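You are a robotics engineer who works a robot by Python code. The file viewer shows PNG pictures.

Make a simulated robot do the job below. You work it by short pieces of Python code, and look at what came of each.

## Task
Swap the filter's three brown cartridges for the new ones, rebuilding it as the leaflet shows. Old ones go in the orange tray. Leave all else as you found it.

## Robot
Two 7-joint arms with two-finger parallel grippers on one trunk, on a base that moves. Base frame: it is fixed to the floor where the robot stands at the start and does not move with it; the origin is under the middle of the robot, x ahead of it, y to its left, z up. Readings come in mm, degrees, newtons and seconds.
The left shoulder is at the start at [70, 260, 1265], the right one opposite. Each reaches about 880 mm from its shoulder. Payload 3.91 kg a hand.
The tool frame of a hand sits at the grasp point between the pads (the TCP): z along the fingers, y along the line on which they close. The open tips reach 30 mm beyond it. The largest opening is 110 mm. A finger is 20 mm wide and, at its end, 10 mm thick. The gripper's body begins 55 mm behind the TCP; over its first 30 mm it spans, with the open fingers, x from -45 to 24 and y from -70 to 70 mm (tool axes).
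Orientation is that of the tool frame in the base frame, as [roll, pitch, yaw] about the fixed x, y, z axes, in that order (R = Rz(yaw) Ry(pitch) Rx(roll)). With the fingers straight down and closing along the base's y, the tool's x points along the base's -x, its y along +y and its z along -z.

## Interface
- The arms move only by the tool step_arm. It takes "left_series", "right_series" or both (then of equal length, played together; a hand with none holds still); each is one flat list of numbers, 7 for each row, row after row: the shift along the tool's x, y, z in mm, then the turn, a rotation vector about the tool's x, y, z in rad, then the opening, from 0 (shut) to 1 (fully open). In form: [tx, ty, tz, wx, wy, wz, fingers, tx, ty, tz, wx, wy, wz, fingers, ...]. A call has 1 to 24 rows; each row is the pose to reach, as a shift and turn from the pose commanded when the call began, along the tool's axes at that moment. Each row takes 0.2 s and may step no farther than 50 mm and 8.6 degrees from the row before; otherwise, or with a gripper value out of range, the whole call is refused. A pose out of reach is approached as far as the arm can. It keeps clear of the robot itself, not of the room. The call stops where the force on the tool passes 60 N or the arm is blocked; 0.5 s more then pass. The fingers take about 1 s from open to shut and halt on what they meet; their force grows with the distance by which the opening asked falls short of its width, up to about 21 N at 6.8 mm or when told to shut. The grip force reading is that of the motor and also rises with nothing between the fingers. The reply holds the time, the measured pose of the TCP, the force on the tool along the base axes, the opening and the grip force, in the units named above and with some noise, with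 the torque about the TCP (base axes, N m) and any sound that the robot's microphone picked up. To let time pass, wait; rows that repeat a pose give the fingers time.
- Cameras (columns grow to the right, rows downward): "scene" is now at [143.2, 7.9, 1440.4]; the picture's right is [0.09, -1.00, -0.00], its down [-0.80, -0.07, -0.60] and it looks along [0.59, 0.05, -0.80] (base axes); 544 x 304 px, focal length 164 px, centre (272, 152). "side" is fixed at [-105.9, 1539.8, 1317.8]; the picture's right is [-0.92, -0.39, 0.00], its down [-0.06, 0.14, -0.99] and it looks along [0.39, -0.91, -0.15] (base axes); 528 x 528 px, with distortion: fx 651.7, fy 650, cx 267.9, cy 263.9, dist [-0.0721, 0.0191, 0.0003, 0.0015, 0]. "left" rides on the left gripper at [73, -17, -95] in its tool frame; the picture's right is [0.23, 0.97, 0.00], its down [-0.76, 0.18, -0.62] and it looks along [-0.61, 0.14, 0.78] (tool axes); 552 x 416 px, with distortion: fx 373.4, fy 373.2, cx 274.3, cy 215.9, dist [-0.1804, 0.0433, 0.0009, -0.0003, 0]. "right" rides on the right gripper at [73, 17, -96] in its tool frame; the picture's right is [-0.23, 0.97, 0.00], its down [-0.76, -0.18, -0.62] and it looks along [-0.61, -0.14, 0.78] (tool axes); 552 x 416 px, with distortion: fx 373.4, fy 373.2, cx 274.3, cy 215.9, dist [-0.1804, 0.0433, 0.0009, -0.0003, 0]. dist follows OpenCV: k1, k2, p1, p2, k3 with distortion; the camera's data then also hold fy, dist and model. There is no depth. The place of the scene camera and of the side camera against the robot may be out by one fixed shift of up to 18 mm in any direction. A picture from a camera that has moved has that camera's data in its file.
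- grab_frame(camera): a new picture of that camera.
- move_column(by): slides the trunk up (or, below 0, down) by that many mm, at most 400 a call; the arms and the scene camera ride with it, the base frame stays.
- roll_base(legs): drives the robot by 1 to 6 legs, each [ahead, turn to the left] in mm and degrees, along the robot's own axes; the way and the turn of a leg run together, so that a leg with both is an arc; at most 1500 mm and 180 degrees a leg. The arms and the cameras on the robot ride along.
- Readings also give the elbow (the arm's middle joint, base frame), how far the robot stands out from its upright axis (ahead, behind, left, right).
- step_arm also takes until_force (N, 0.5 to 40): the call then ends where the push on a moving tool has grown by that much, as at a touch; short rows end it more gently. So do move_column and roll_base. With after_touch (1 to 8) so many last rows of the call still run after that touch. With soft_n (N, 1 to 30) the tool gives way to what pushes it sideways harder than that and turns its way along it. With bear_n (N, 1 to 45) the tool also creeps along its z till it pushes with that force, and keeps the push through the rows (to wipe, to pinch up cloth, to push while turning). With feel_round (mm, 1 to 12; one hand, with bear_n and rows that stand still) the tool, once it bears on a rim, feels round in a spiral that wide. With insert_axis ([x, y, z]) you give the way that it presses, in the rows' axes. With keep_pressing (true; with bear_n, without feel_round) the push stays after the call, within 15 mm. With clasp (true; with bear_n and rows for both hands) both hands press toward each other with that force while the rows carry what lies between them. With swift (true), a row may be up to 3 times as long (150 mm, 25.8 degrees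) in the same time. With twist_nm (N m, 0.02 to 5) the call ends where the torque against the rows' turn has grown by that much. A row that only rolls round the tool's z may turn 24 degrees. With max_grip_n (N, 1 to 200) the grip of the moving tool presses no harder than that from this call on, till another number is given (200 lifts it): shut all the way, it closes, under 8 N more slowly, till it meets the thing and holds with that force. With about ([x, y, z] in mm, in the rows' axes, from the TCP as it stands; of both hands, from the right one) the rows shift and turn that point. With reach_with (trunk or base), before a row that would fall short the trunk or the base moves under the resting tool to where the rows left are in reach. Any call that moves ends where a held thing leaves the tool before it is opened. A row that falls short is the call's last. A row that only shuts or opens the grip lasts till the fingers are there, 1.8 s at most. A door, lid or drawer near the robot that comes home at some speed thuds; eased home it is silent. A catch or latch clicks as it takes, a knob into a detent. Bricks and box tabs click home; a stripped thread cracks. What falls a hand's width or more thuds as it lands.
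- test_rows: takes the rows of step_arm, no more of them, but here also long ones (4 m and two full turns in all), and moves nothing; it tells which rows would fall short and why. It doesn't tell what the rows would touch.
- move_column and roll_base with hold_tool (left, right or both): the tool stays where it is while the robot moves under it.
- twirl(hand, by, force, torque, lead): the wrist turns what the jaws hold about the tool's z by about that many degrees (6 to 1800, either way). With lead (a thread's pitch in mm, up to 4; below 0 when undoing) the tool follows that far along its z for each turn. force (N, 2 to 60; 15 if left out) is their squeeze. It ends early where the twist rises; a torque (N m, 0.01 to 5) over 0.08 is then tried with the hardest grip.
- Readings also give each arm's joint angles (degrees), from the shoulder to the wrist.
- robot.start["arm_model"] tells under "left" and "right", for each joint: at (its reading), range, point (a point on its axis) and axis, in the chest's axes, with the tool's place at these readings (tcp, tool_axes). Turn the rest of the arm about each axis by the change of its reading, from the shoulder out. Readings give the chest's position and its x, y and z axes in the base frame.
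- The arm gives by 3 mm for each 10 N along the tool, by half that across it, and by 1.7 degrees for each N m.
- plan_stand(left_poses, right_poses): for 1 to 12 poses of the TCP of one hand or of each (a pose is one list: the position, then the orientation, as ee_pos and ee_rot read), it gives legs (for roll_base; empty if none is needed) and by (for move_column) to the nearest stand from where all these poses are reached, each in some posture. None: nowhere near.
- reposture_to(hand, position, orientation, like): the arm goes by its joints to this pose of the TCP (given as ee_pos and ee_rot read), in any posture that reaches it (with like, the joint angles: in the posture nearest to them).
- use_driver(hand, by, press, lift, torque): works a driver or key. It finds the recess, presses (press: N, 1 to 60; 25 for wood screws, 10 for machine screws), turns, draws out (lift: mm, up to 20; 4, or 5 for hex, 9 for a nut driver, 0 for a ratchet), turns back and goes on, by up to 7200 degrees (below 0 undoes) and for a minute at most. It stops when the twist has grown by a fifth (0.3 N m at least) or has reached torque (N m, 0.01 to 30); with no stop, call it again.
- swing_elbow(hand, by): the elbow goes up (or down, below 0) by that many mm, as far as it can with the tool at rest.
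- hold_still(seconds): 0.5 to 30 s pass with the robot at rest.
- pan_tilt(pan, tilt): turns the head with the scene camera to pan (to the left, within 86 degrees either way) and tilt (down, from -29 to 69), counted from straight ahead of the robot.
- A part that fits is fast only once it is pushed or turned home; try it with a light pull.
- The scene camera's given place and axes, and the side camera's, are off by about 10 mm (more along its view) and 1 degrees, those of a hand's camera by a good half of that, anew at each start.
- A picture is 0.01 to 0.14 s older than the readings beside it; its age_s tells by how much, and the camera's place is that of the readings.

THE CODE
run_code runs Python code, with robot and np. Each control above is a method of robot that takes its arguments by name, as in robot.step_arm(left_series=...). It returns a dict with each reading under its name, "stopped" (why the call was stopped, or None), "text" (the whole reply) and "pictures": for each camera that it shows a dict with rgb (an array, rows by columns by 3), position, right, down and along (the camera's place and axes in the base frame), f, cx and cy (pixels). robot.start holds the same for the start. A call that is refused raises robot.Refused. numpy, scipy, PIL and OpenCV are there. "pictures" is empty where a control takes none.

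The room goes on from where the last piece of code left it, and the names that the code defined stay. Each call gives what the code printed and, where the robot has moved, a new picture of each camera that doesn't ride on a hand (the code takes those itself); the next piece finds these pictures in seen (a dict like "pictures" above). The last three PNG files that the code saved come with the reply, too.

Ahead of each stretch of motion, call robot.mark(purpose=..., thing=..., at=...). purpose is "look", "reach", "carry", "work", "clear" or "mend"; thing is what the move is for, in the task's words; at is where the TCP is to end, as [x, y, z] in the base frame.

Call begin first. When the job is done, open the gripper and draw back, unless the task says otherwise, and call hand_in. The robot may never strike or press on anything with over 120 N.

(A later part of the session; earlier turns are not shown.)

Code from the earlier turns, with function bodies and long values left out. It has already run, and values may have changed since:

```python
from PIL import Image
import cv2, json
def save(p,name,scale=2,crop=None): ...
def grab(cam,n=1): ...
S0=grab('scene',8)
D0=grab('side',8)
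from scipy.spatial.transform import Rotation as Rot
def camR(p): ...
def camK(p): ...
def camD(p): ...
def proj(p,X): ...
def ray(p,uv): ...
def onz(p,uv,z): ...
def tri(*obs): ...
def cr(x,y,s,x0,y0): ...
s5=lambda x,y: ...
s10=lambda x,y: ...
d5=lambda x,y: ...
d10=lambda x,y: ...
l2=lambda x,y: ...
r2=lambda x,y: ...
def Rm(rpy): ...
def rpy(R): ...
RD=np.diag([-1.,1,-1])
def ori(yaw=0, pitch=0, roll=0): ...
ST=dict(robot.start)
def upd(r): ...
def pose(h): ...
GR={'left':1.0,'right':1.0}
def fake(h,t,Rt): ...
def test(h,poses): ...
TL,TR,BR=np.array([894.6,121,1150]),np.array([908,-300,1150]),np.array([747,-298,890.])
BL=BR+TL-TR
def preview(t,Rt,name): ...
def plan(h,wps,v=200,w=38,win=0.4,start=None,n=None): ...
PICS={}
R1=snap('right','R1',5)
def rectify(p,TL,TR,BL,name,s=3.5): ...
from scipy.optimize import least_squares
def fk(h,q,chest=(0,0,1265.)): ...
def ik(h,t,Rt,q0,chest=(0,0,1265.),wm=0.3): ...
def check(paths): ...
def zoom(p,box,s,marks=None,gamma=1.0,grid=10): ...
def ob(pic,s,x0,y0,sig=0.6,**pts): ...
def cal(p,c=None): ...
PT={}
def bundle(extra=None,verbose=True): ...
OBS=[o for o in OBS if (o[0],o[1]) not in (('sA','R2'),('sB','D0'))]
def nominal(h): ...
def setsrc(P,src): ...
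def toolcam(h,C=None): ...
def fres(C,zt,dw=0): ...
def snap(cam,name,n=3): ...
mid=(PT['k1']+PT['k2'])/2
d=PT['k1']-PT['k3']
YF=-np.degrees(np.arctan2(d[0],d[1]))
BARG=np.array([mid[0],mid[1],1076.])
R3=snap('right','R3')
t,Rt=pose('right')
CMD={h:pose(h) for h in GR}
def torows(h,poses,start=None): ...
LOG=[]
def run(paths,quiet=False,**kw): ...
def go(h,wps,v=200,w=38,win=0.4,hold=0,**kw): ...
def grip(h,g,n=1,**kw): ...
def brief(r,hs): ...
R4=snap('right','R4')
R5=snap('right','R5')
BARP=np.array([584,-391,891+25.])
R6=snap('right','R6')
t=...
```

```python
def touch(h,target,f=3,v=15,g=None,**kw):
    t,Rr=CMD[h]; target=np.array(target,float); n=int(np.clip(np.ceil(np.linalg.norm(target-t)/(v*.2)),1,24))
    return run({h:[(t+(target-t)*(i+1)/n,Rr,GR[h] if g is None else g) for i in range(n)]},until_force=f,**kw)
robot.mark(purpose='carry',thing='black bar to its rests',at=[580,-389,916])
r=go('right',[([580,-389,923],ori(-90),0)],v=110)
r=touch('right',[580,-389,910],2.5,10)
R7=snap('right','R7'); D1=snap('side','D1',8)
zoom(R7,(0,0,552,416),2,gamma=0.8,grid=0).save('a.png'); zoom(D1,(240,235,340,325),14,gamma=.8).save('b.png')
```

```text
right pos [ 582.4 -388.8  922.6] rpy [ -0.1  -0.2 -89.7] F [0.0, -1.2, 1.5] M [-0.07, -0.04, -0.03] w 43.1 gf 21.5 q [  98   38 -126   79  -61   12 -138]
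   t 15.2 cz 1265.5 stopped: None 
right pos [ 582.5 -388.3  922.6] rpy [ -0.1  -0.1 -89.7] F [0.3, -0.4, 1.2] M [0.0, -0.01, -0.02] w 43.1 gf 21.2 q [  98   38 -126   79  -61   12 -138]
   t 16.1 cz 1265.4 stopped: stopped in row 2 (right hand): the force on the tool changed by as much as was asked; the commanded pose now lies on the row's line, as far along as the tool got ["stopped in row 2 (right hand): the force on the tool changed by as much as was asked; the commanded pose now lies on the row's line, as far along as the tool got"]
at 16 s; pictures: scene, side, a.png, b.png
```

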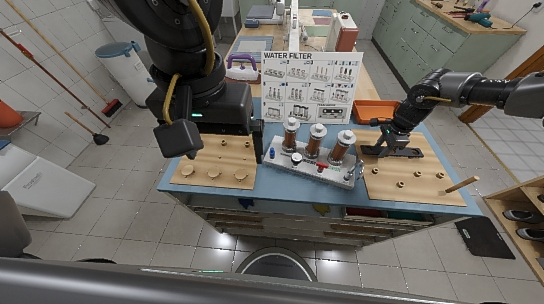

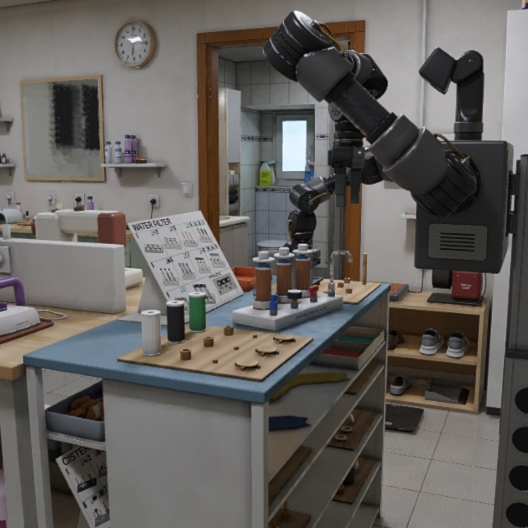

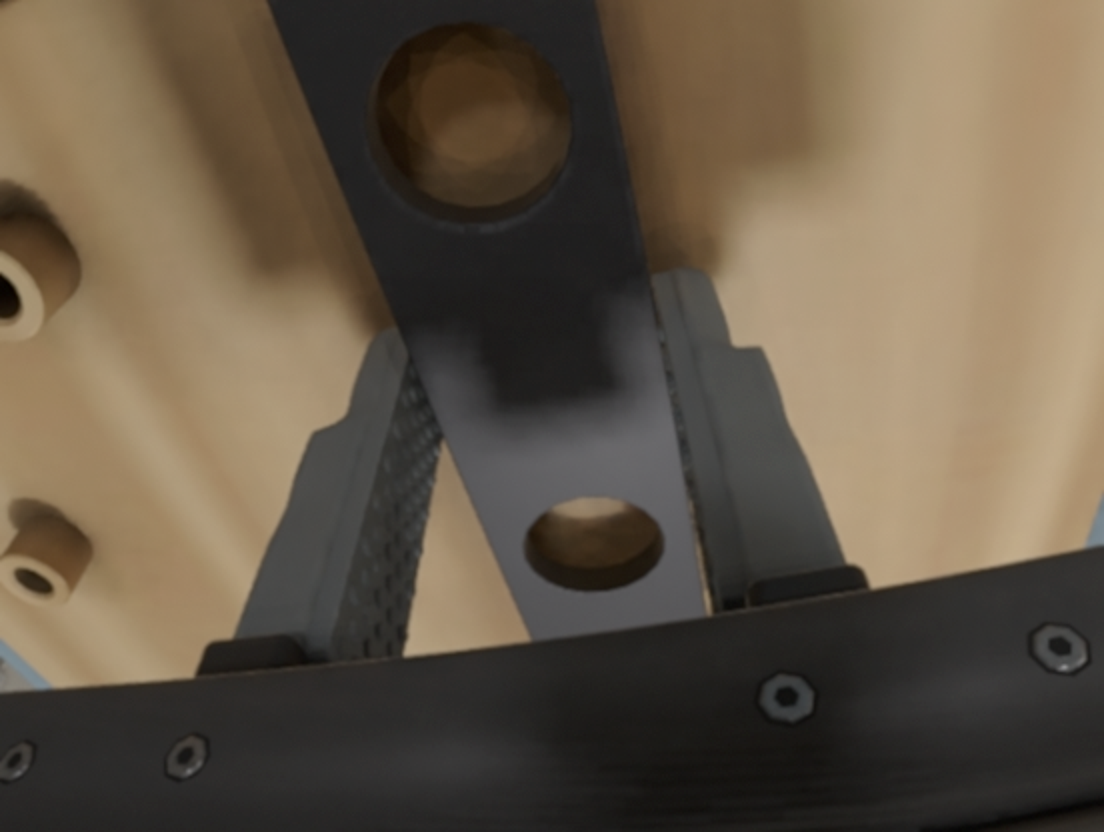

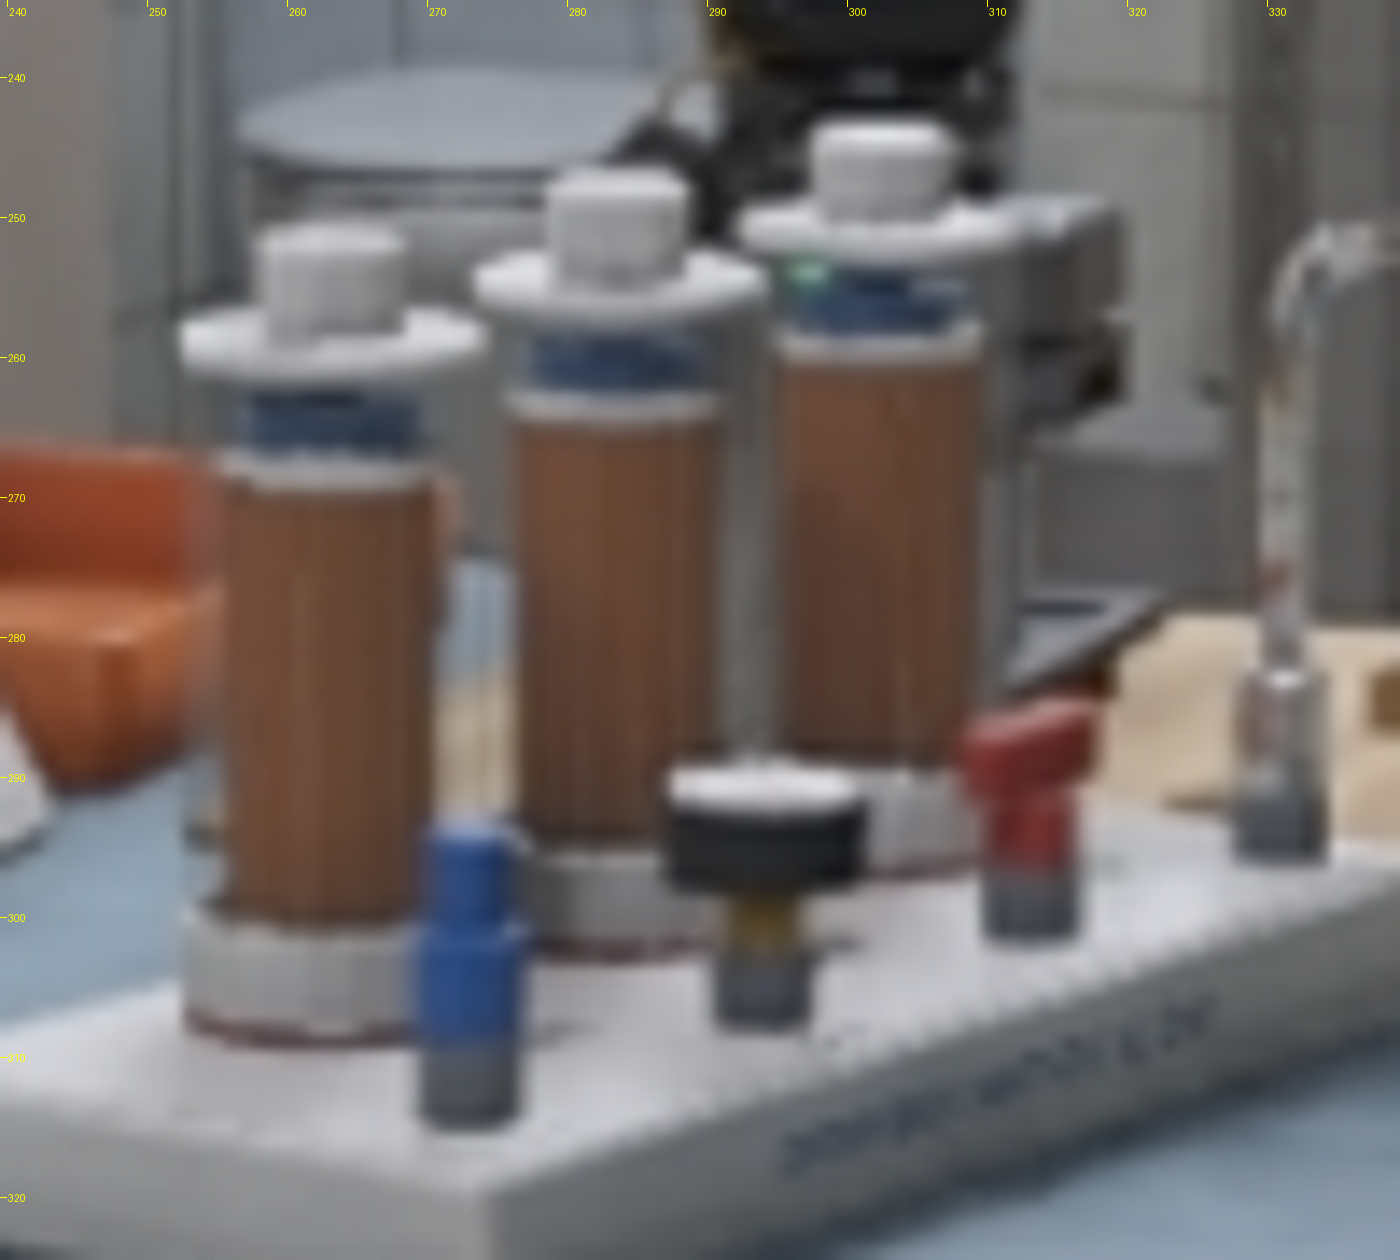

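```python
BARP=pose('right')
robot.mark(purpose='clear',thing='black bar',at=[582,-389,980])
r=grip('right',0.54,quiet=True); R8=snap('right','R8')
K={i:PT['k%d'%i][:2].copy() for i in (1,2,3)}
def P3(xy,z): return np.array([xy[0],xy[1],z],float)
robot.mark(purpose='reach',thing='clear housing at RESIN',at=P3(K[3],1035).tolist())
t,Rr=CMD['right']
r=go('right',[(t+[0,0,30],None,0.54,120),([570,-370,1090],None,0.7),(P3(K[3]+[10,-50],1130),ori(YF-90),0.76),(P3(K[3],1115),None,0.76)],v=220,hold=1)
R9=snap('right','R9')
def circ(c,r,n=36,axis=None):
    a=np.linspace(0,2*np.pi,n,endpoint=False); return np.array(c)+r*np.stack([np.cos(a),np.sin(a),0*a],1)
zoom(R9,(0,0,552,416),2.5,[proj(cal(R9),circ(P3(K[i],z),rr)) for i in (2,3) for z,rr in((1063.4,13),(1047.5,28.5),(914,28.5))],gamma=0.8,grid=0).save('a.png')
zoom(R8,(0,0,552,416),1.5,gamma=0.8,grid=0).save('b.png')
```

```text
right pos [ 508.  -193.6 1115.5] rpy [   0.1    0.  -104.9] F [-1.1, -0.9, -0.5] M [-0.02, -0.03, -0.01] w 83.3 gf 0.0 q [ 122   25 -117  107  -70   23  -85]
   t 19.7 cz 1265.1 stopped: None
at 20 s; pictures: scene, side, a.png, b.png
```

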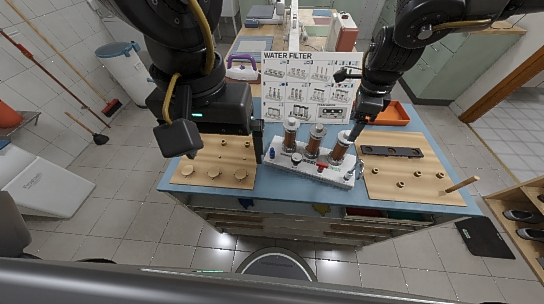

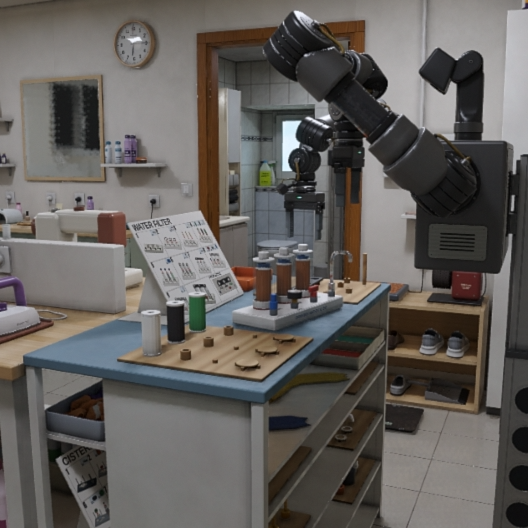

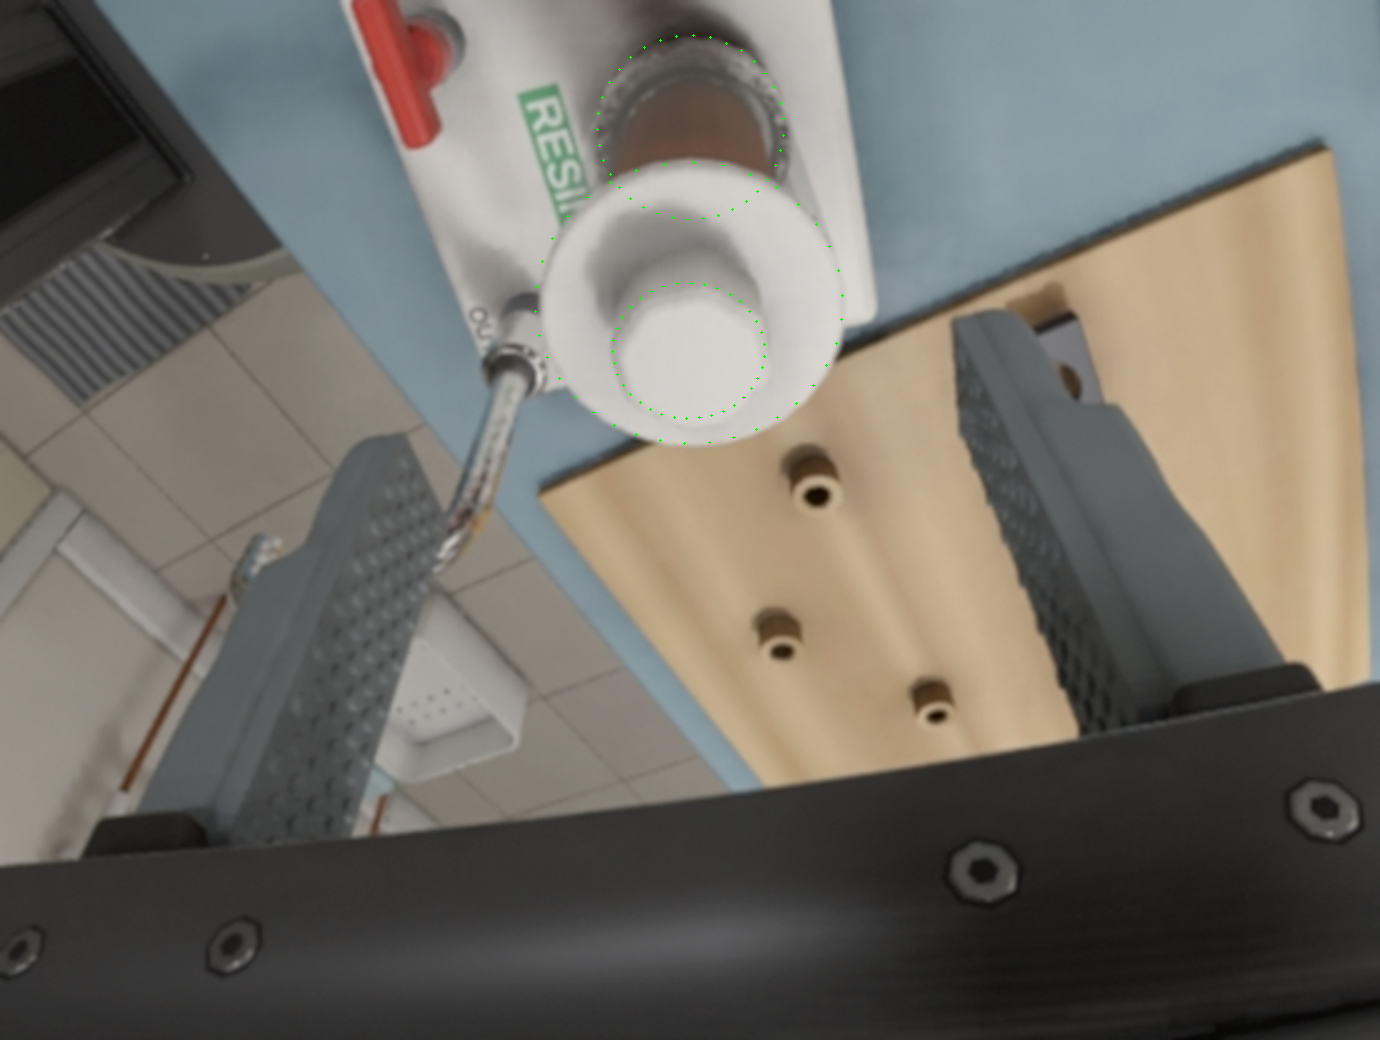

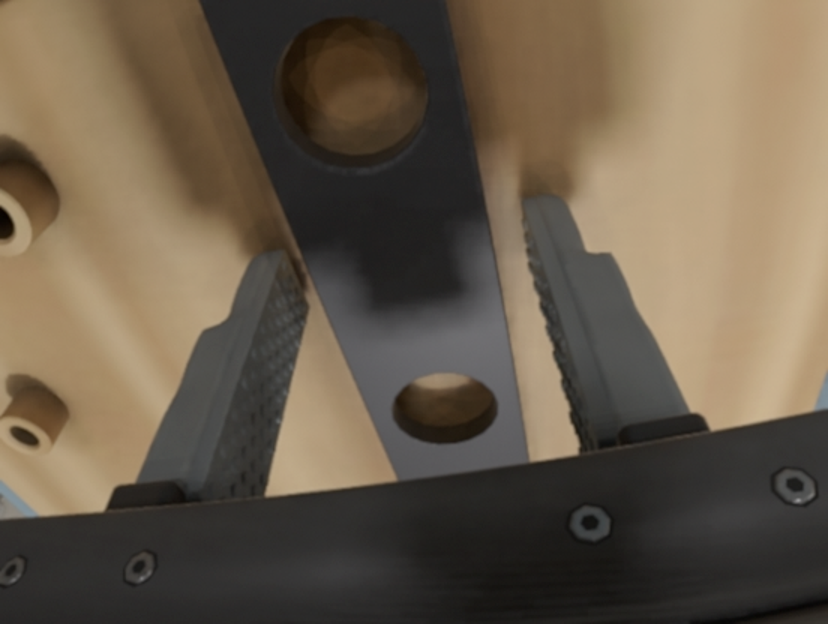

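```python
from scipy.ndimage import map_coordinates, gaussian_filter
def fitcirc(P,c,r,sign=-1,search=3.0,fixr=False,arc=None,chan=None,n=90,it=3,minstr=4):
    """edge fit of a level circle; sign -1: inside is brighter, +1 inside darker, 0 either"""
    im=P['rgb'].astype(float); g=im.mean(2) if chan is None else im@np.array(chan,float); g=gaussian_filter(g,0.6)
    C=cal(P); c=np.array(c,float); a=np.linspace(0,2*np.pi,n,endpoint=False) if arc is None else np.radians(np.linspace(arc[0],arc[1],n))
    D=np.stack([np.cos(a),np.sin(a),0*a],1)
    for k in range(it):
        s=np.arange(-search,search+.01,.05); X=c+(r+s)[None,:,None]*D[:,None,:]; uv=proj(C,X.reshape(-1,3))
        v=map_coordinates(g,[uv[:,1],uv[:,0]],order=3,mode='nearest').reshape(n,-1); dv=np.gradient(v,.05,axis=1); dv=dv*sign if sign else abs(dv)
        j=dv.argmax(1); st=dv.max(1); uv=uv.reshape(n,-1,2)[np.arange(n),j]
        ok=(j>1)&(j<len(s)-2)&(st>minstr)&(uv[:,0]>2)&(uv[:,0]<549)&(uv[:,1]>2)
        E=(c+(r+s[j])[:,None]*D)[ok]
        so=least_squares(lambda x:np.linalg.norm(E[:,:2]-x[:2],axis=1)-(r if fixr else x[2]),[c[0],c[1],r],loss='cauchy',f_scale=.2)
        c[:2]=so.x[:2]; r=r if fixr else so.x[2]; search=max(search*.6,1.2)
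    return c,r,int((abs(so.fun)<.4).sum()),uv[ok]
c,rr,nn,uv=fitcirc(R9,P3(K[3],1047.5),28.5); print(c,rr,nn)
K[3]=c[:2]
robot.mark(purpose='reach',thing='clear housing at RESIN',at=P3(K[3],1035).tolist())
CMD['right']=pose('right')
r=go('right',[(P3(K[3],1035),ori(YF-90),0.72)],v=130,hold=1)
R10=snap('right','R10'); c,rr,nn,uv=fitcirc(R10,P3(K[3],1047.5),28.5); print(c,rr,nn); t,Rt=pose('right'); print('in tool',Rt.T@(c-t))
zoom(R10,(0,0,552,416),2.5,[uv],gamma=0.8,grid=0).save('a.png')
```

```text
[ 510.  -193.6 1047.5] 28.96043903483725 54
right pos [ 509.7 -195.  1035. ] rpy [   0.     0.  -104.9] F [0.4, 0.3, -0.4] M [0.02, 0.01, 0.03] w 79.4 gf 0.1 q [ 112   24 -119  107  -66   14  -84]
   t 21.2 cz 1265.1 stopped: None 
[ 509.6 -191.9 1047.5] 27.249701758632796 29
in tool [  3.   -0.9 -12.5]
at 21 s; pictures: scene, side, a.png
```

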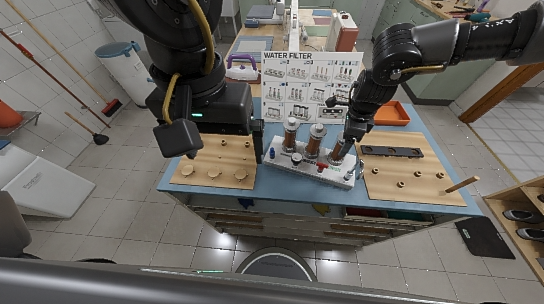

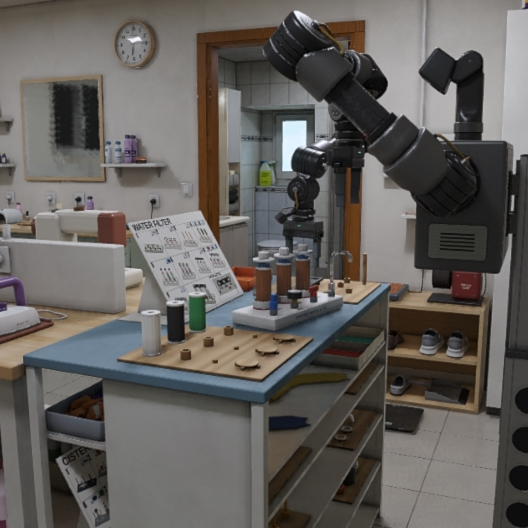

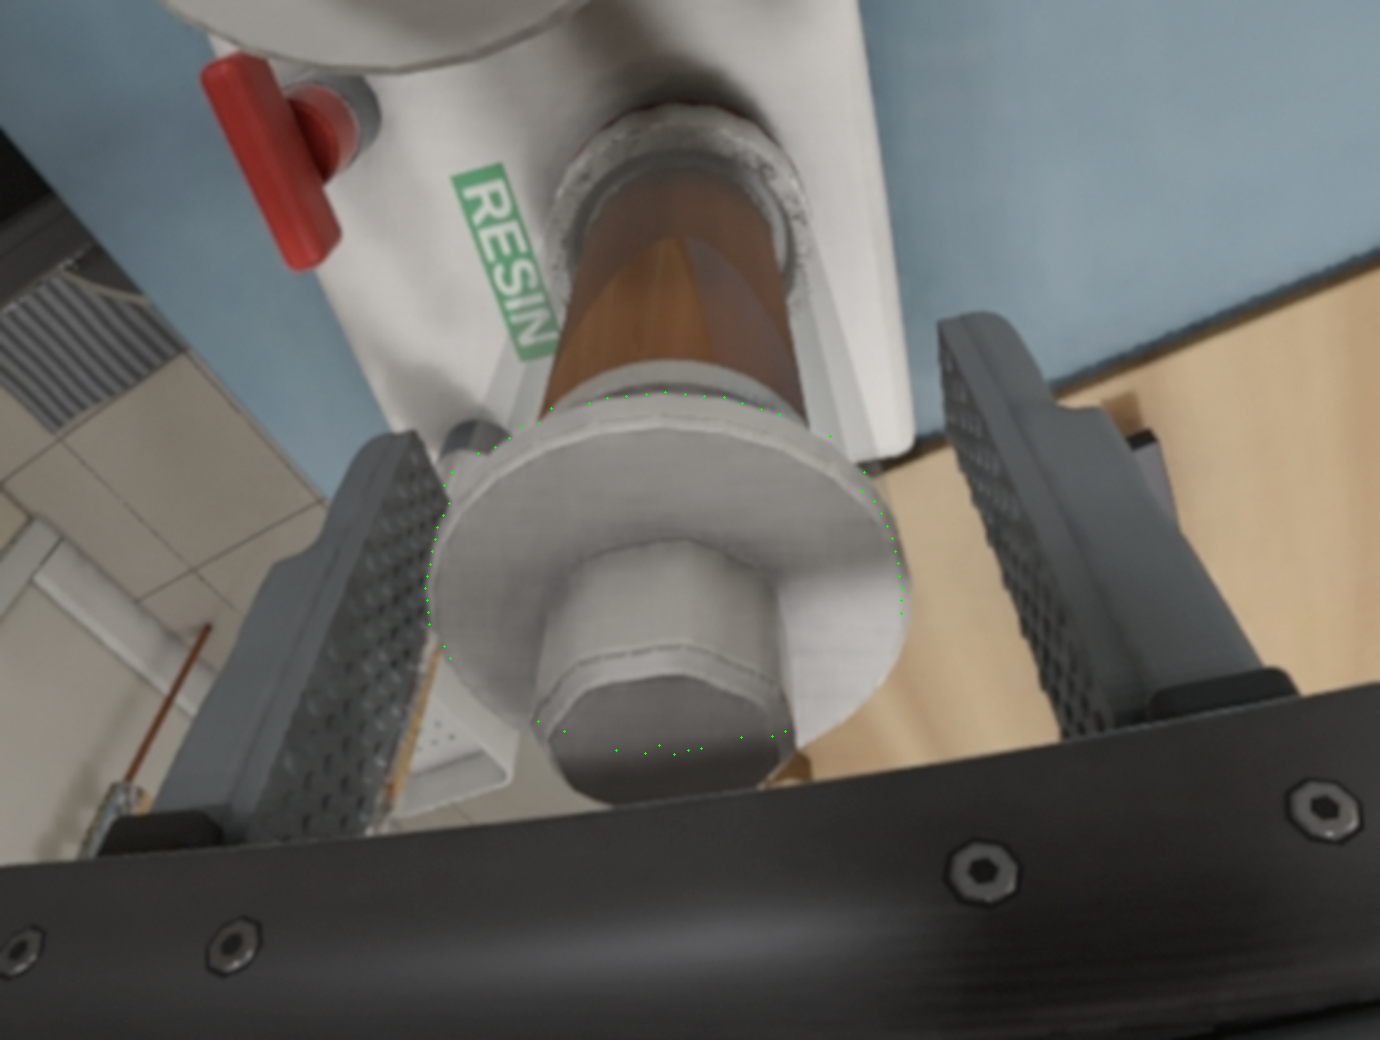

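```python
r=grip('right',0,3); HG={3:pose('right')}; R11=snap('right','R11')
robot.mark(purpose='work',thing='clear housing at RESIN: pull it off',at=P3(K[3],1060).tolist())
t,Rr=CMD['right']
r=touch('right',t+[0,0,12],7,15)
R12=snap('right','R12')
Image.fromarray(np.hstack([np.array(zoom(p,(100,0,450,350),2.2,gamma=0.8,grid=0)) for p in (R11,R12)])).save('a.png')
```

```text
right pos [ 509.2 -194.9 1034.8] rpy [  -0.1    0.  -104.7] F [0.1, -0.9, -0.3] M [0.43, 0.28, 0.16] w 56.8 gf 21.0 q [ 112   24 -119  107  -66   14  -84]
   t 22.7 cz 1265.1 stopped: None 
right pos [ 509.2 -194.9 1034.8] rpy [  -0.1    0.  -104.7] F [-1.7, 1.0, 0.0] M [-0.26, -0.04, -0.02] w 56.8 gf 21.3 q [ 112   24 -119  107  -66   14  -85]
   t 23.7 cz 1265.3 stopped: stopped in row 2 (right hand): the force on the tool changed by as much as was asked; the commanded pose now lies on the row's line, as far along as the tool got ["stopped in row 2 (right hand): the force on the tool changed by as much as was asked; the commanded pose now lies on the row's line, as far along as the tool got"]
at 24 s; pictures: scene, side, a.png
```

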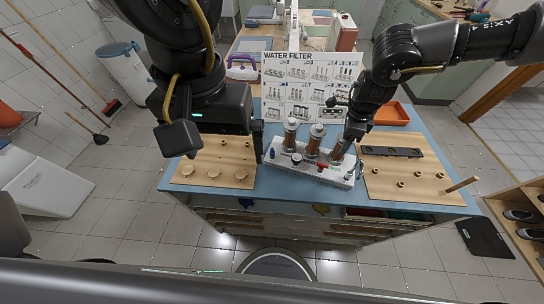

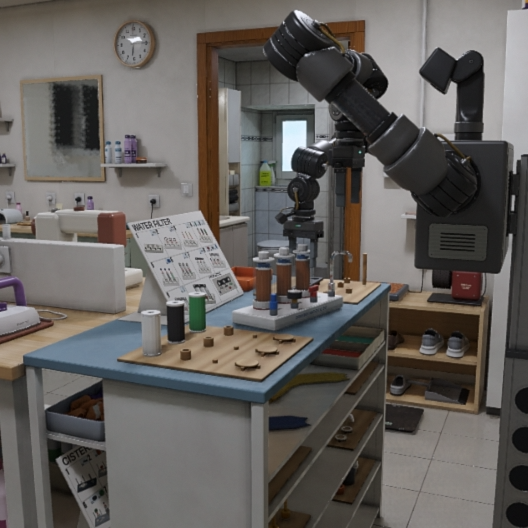

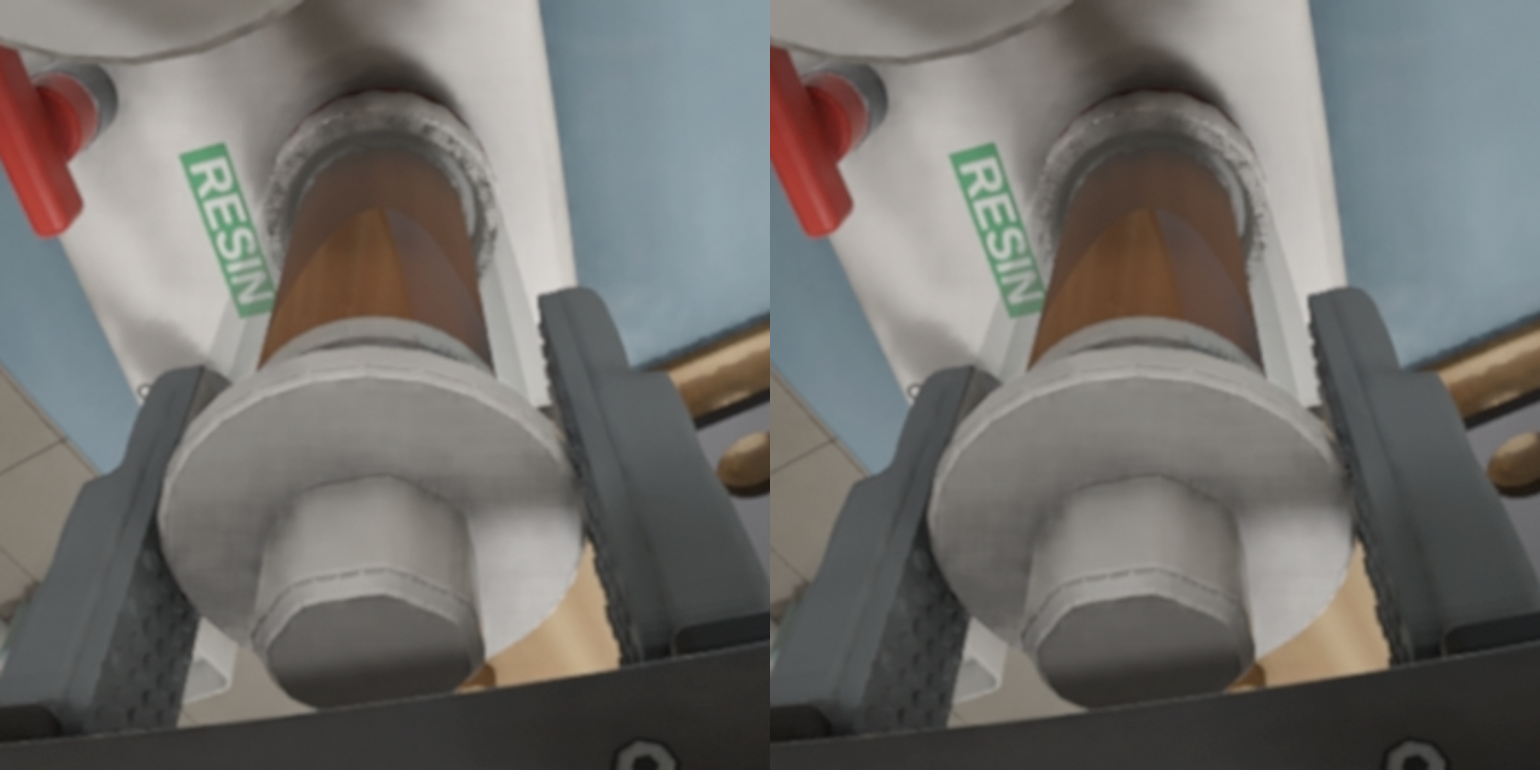

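```python
t,Rr=CMD['right']; T3=t.copy()
r=go('right',[(t+[0,0,5],None,0)],v=10,win=0.2,hold=2)
R13=snap('right','R13')
Image.fromarray(np.hstack([np.array(zoom(p,(100,0,450,350),2.2,gamma=0.8,grid=0)) for p in (R12,R13)])).save('a.png')
```

```text
right pos [ 509.4 -195.  1035. ] rpy [  -0.1    0.  -104.6] F [-2.7, 1.1, -8.3] M [0.18, 0.13, 0.15] w 56.9 gf 21.6 q [ 112   24 -119  107  -66   14  -84]
   t 25.2 cz 1265.0 stopped: None
at 25 s; pictures: scene, side, a.png
```

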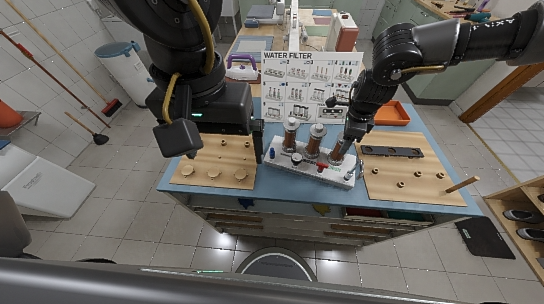

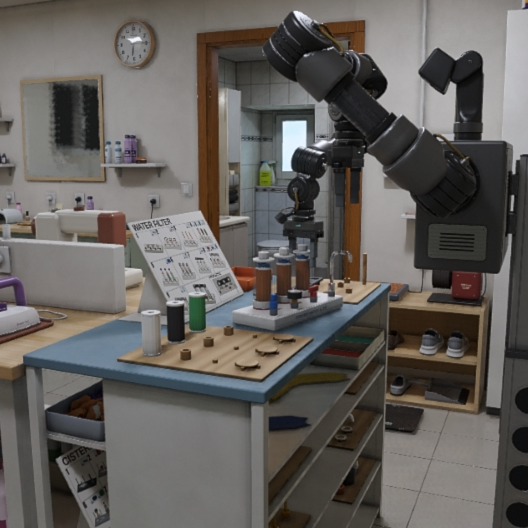

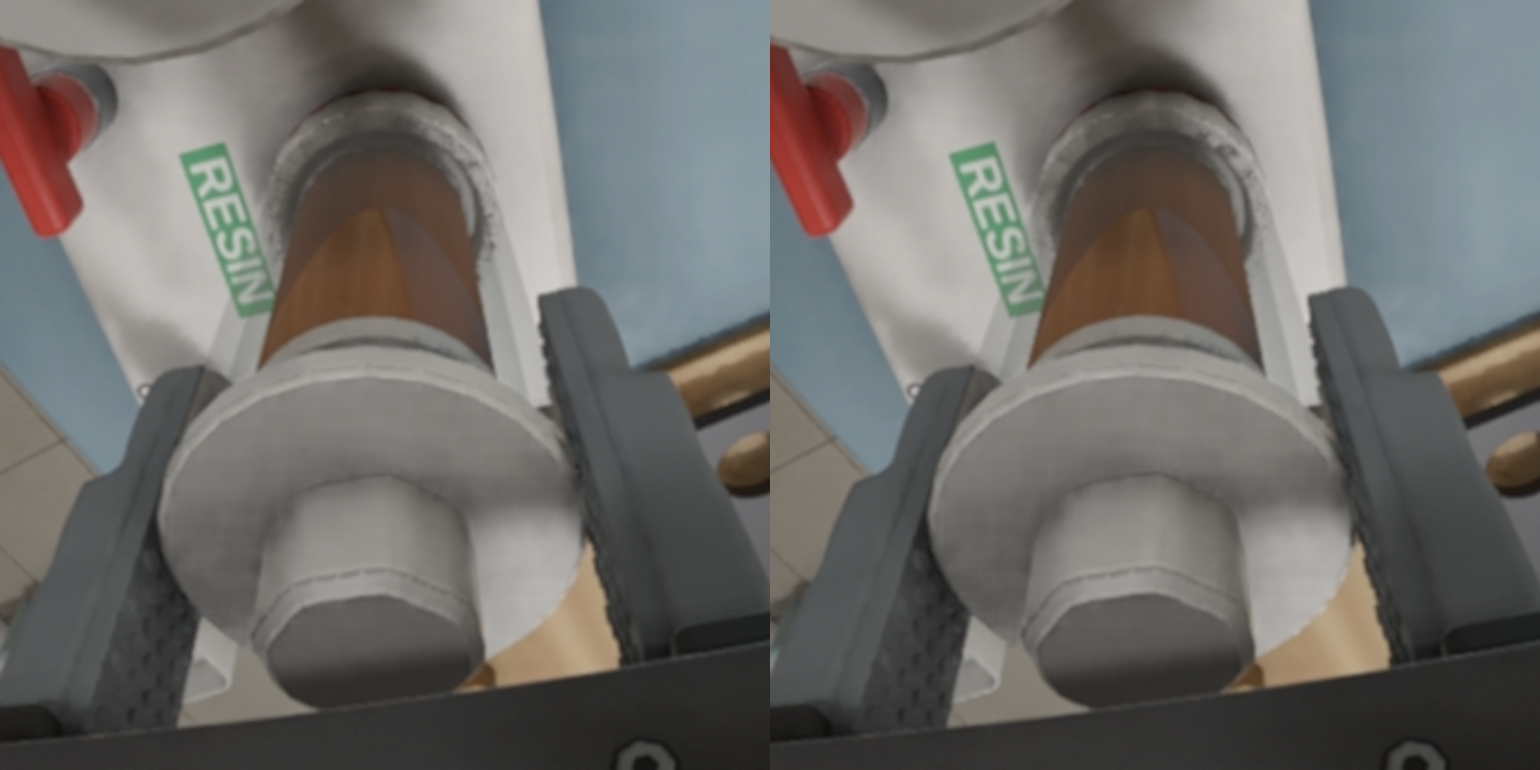

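```python
r=go('right',[(T3+[0,0,11],None,0)],v=10,win=0.2,hold=2)
R14=snap('right','R14'); D2=snap('side','D2',4)
Image.fromarray(np.hstack([np.array(zoom(p,(100,0,450,350),2.2,gamma=0.8,grid=0)) for p in (R13,R14)])).save('a.png')
Image.fromarray(np.hstack([np.array(zoom(p,(230,235,350,335),7,gamma=0.8)) for p in (D1,D2)])).save('b.png')
```

```text
right pos [ 512.2 -194.1 1038.9] rpy [  -0.1   -0.4 -104.7] F [-0.4, 3.8, -22.1] M [-0.18, -0.12, 0.1] w 56.8 gf 20.4 q [ 112   24 -119  107  -66   14  -85]
   t 26.5 cz 1265.0 stopped: None
at 27 s; pictures: scene, side, a.png, b.png
```

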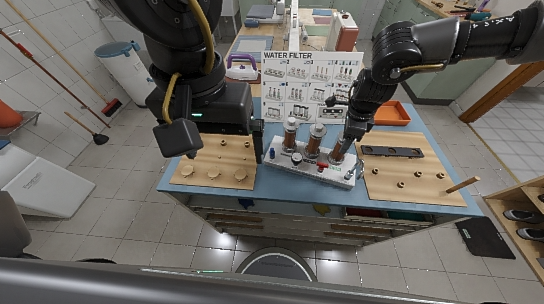

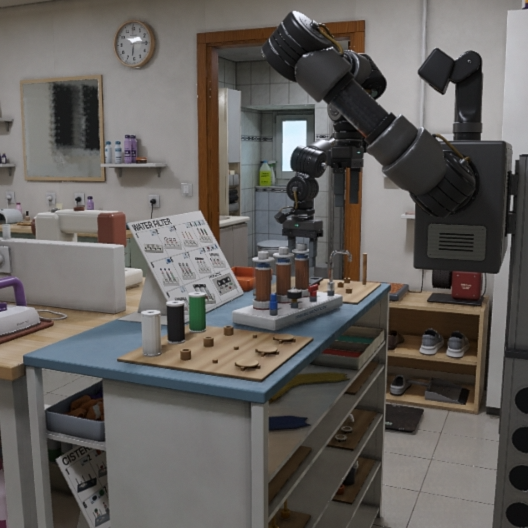

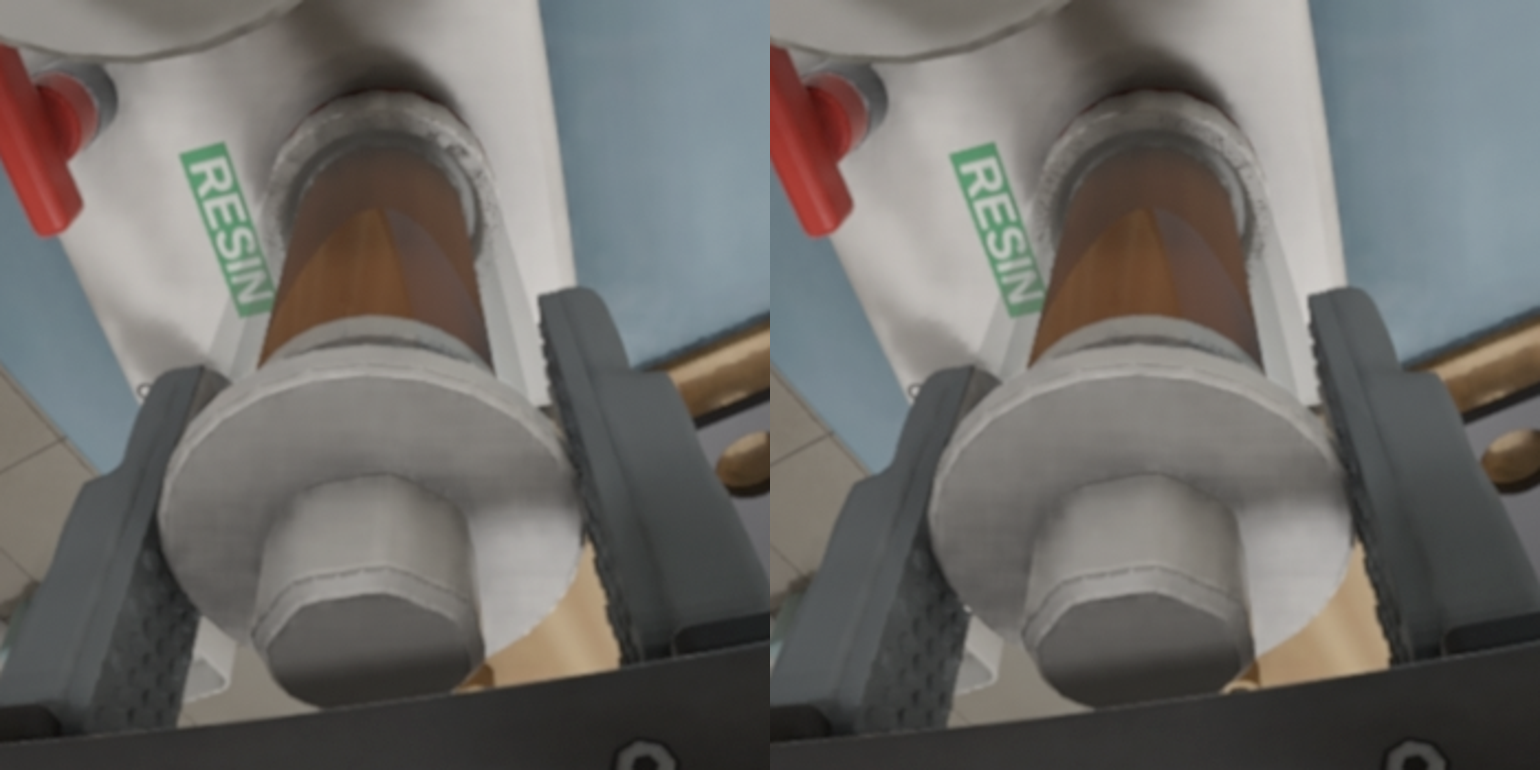

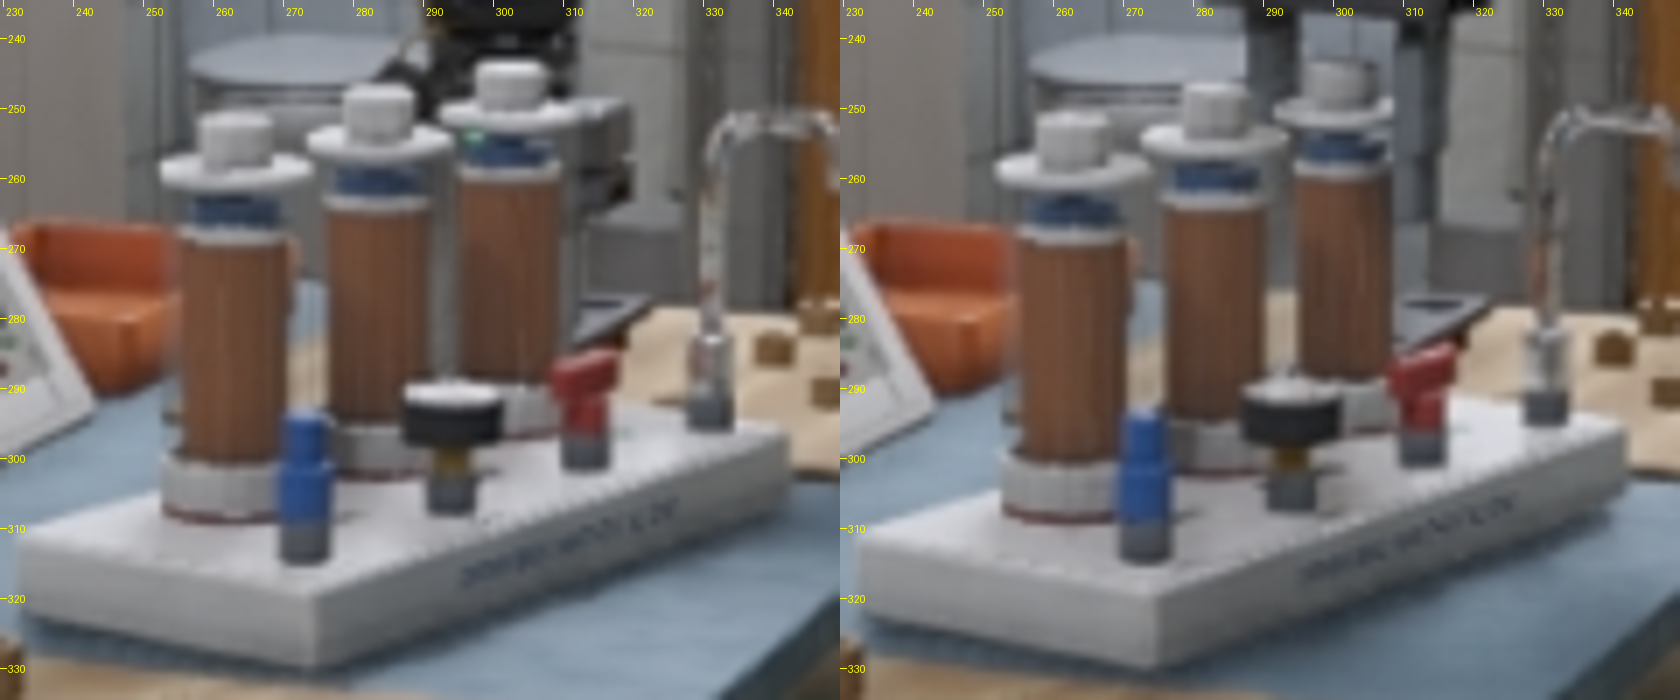

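```python
r=go('right',[(T3,None,0)],v=20,win=0.2,hold=2)
def rect2(p,u0,u1,v0,v1,s):
    W=int(420*(u1-u0)*s);H=int(305*(v1-v0)*s)
    u,v=np.meshgrid(np.linspace(u0,u1,W),np.linspace(v0,v1,H))
    X=TL+u[...,None]*(TR-TL)+v[...,None]*(BL-TL); uv=proj(p,X.reshape(-1,3)).reshape(H,W,2).astype(np.float32)
    a=p['rgb'].astype(np.float32); b=cv2.GaussianBlur(a,(0,0),1.2); a=np.clip((a+1.5*(a-b))*1.25,0,255).astype(np.uint8)
    return cv2.remap(a,uv[...,0],uv[...,1],cv2.INTER_LANCZOS4)
Image.fromarray(rect2(R1,.18,.76,.4,.72,7)).save('a.png')
save(S0,'b.png',24,(260,78,310,106))
save(D0,'c.png',20,(148,245,215,290))
```

```text
right pos [ 511. -195. 1037.] rpy [  -0.2    0.3 -104.7] F [1.6, -2.1, -0.3] M [-0.19, 0.4, 0.09] w 56.8 gf 21.7 q [ 112   24 -119  107  -66   14  -85]
   t 27.8 cz 1263.7 stopped: None
at 28 s; pictures: scene, side, a.png, b.png, c.png
```

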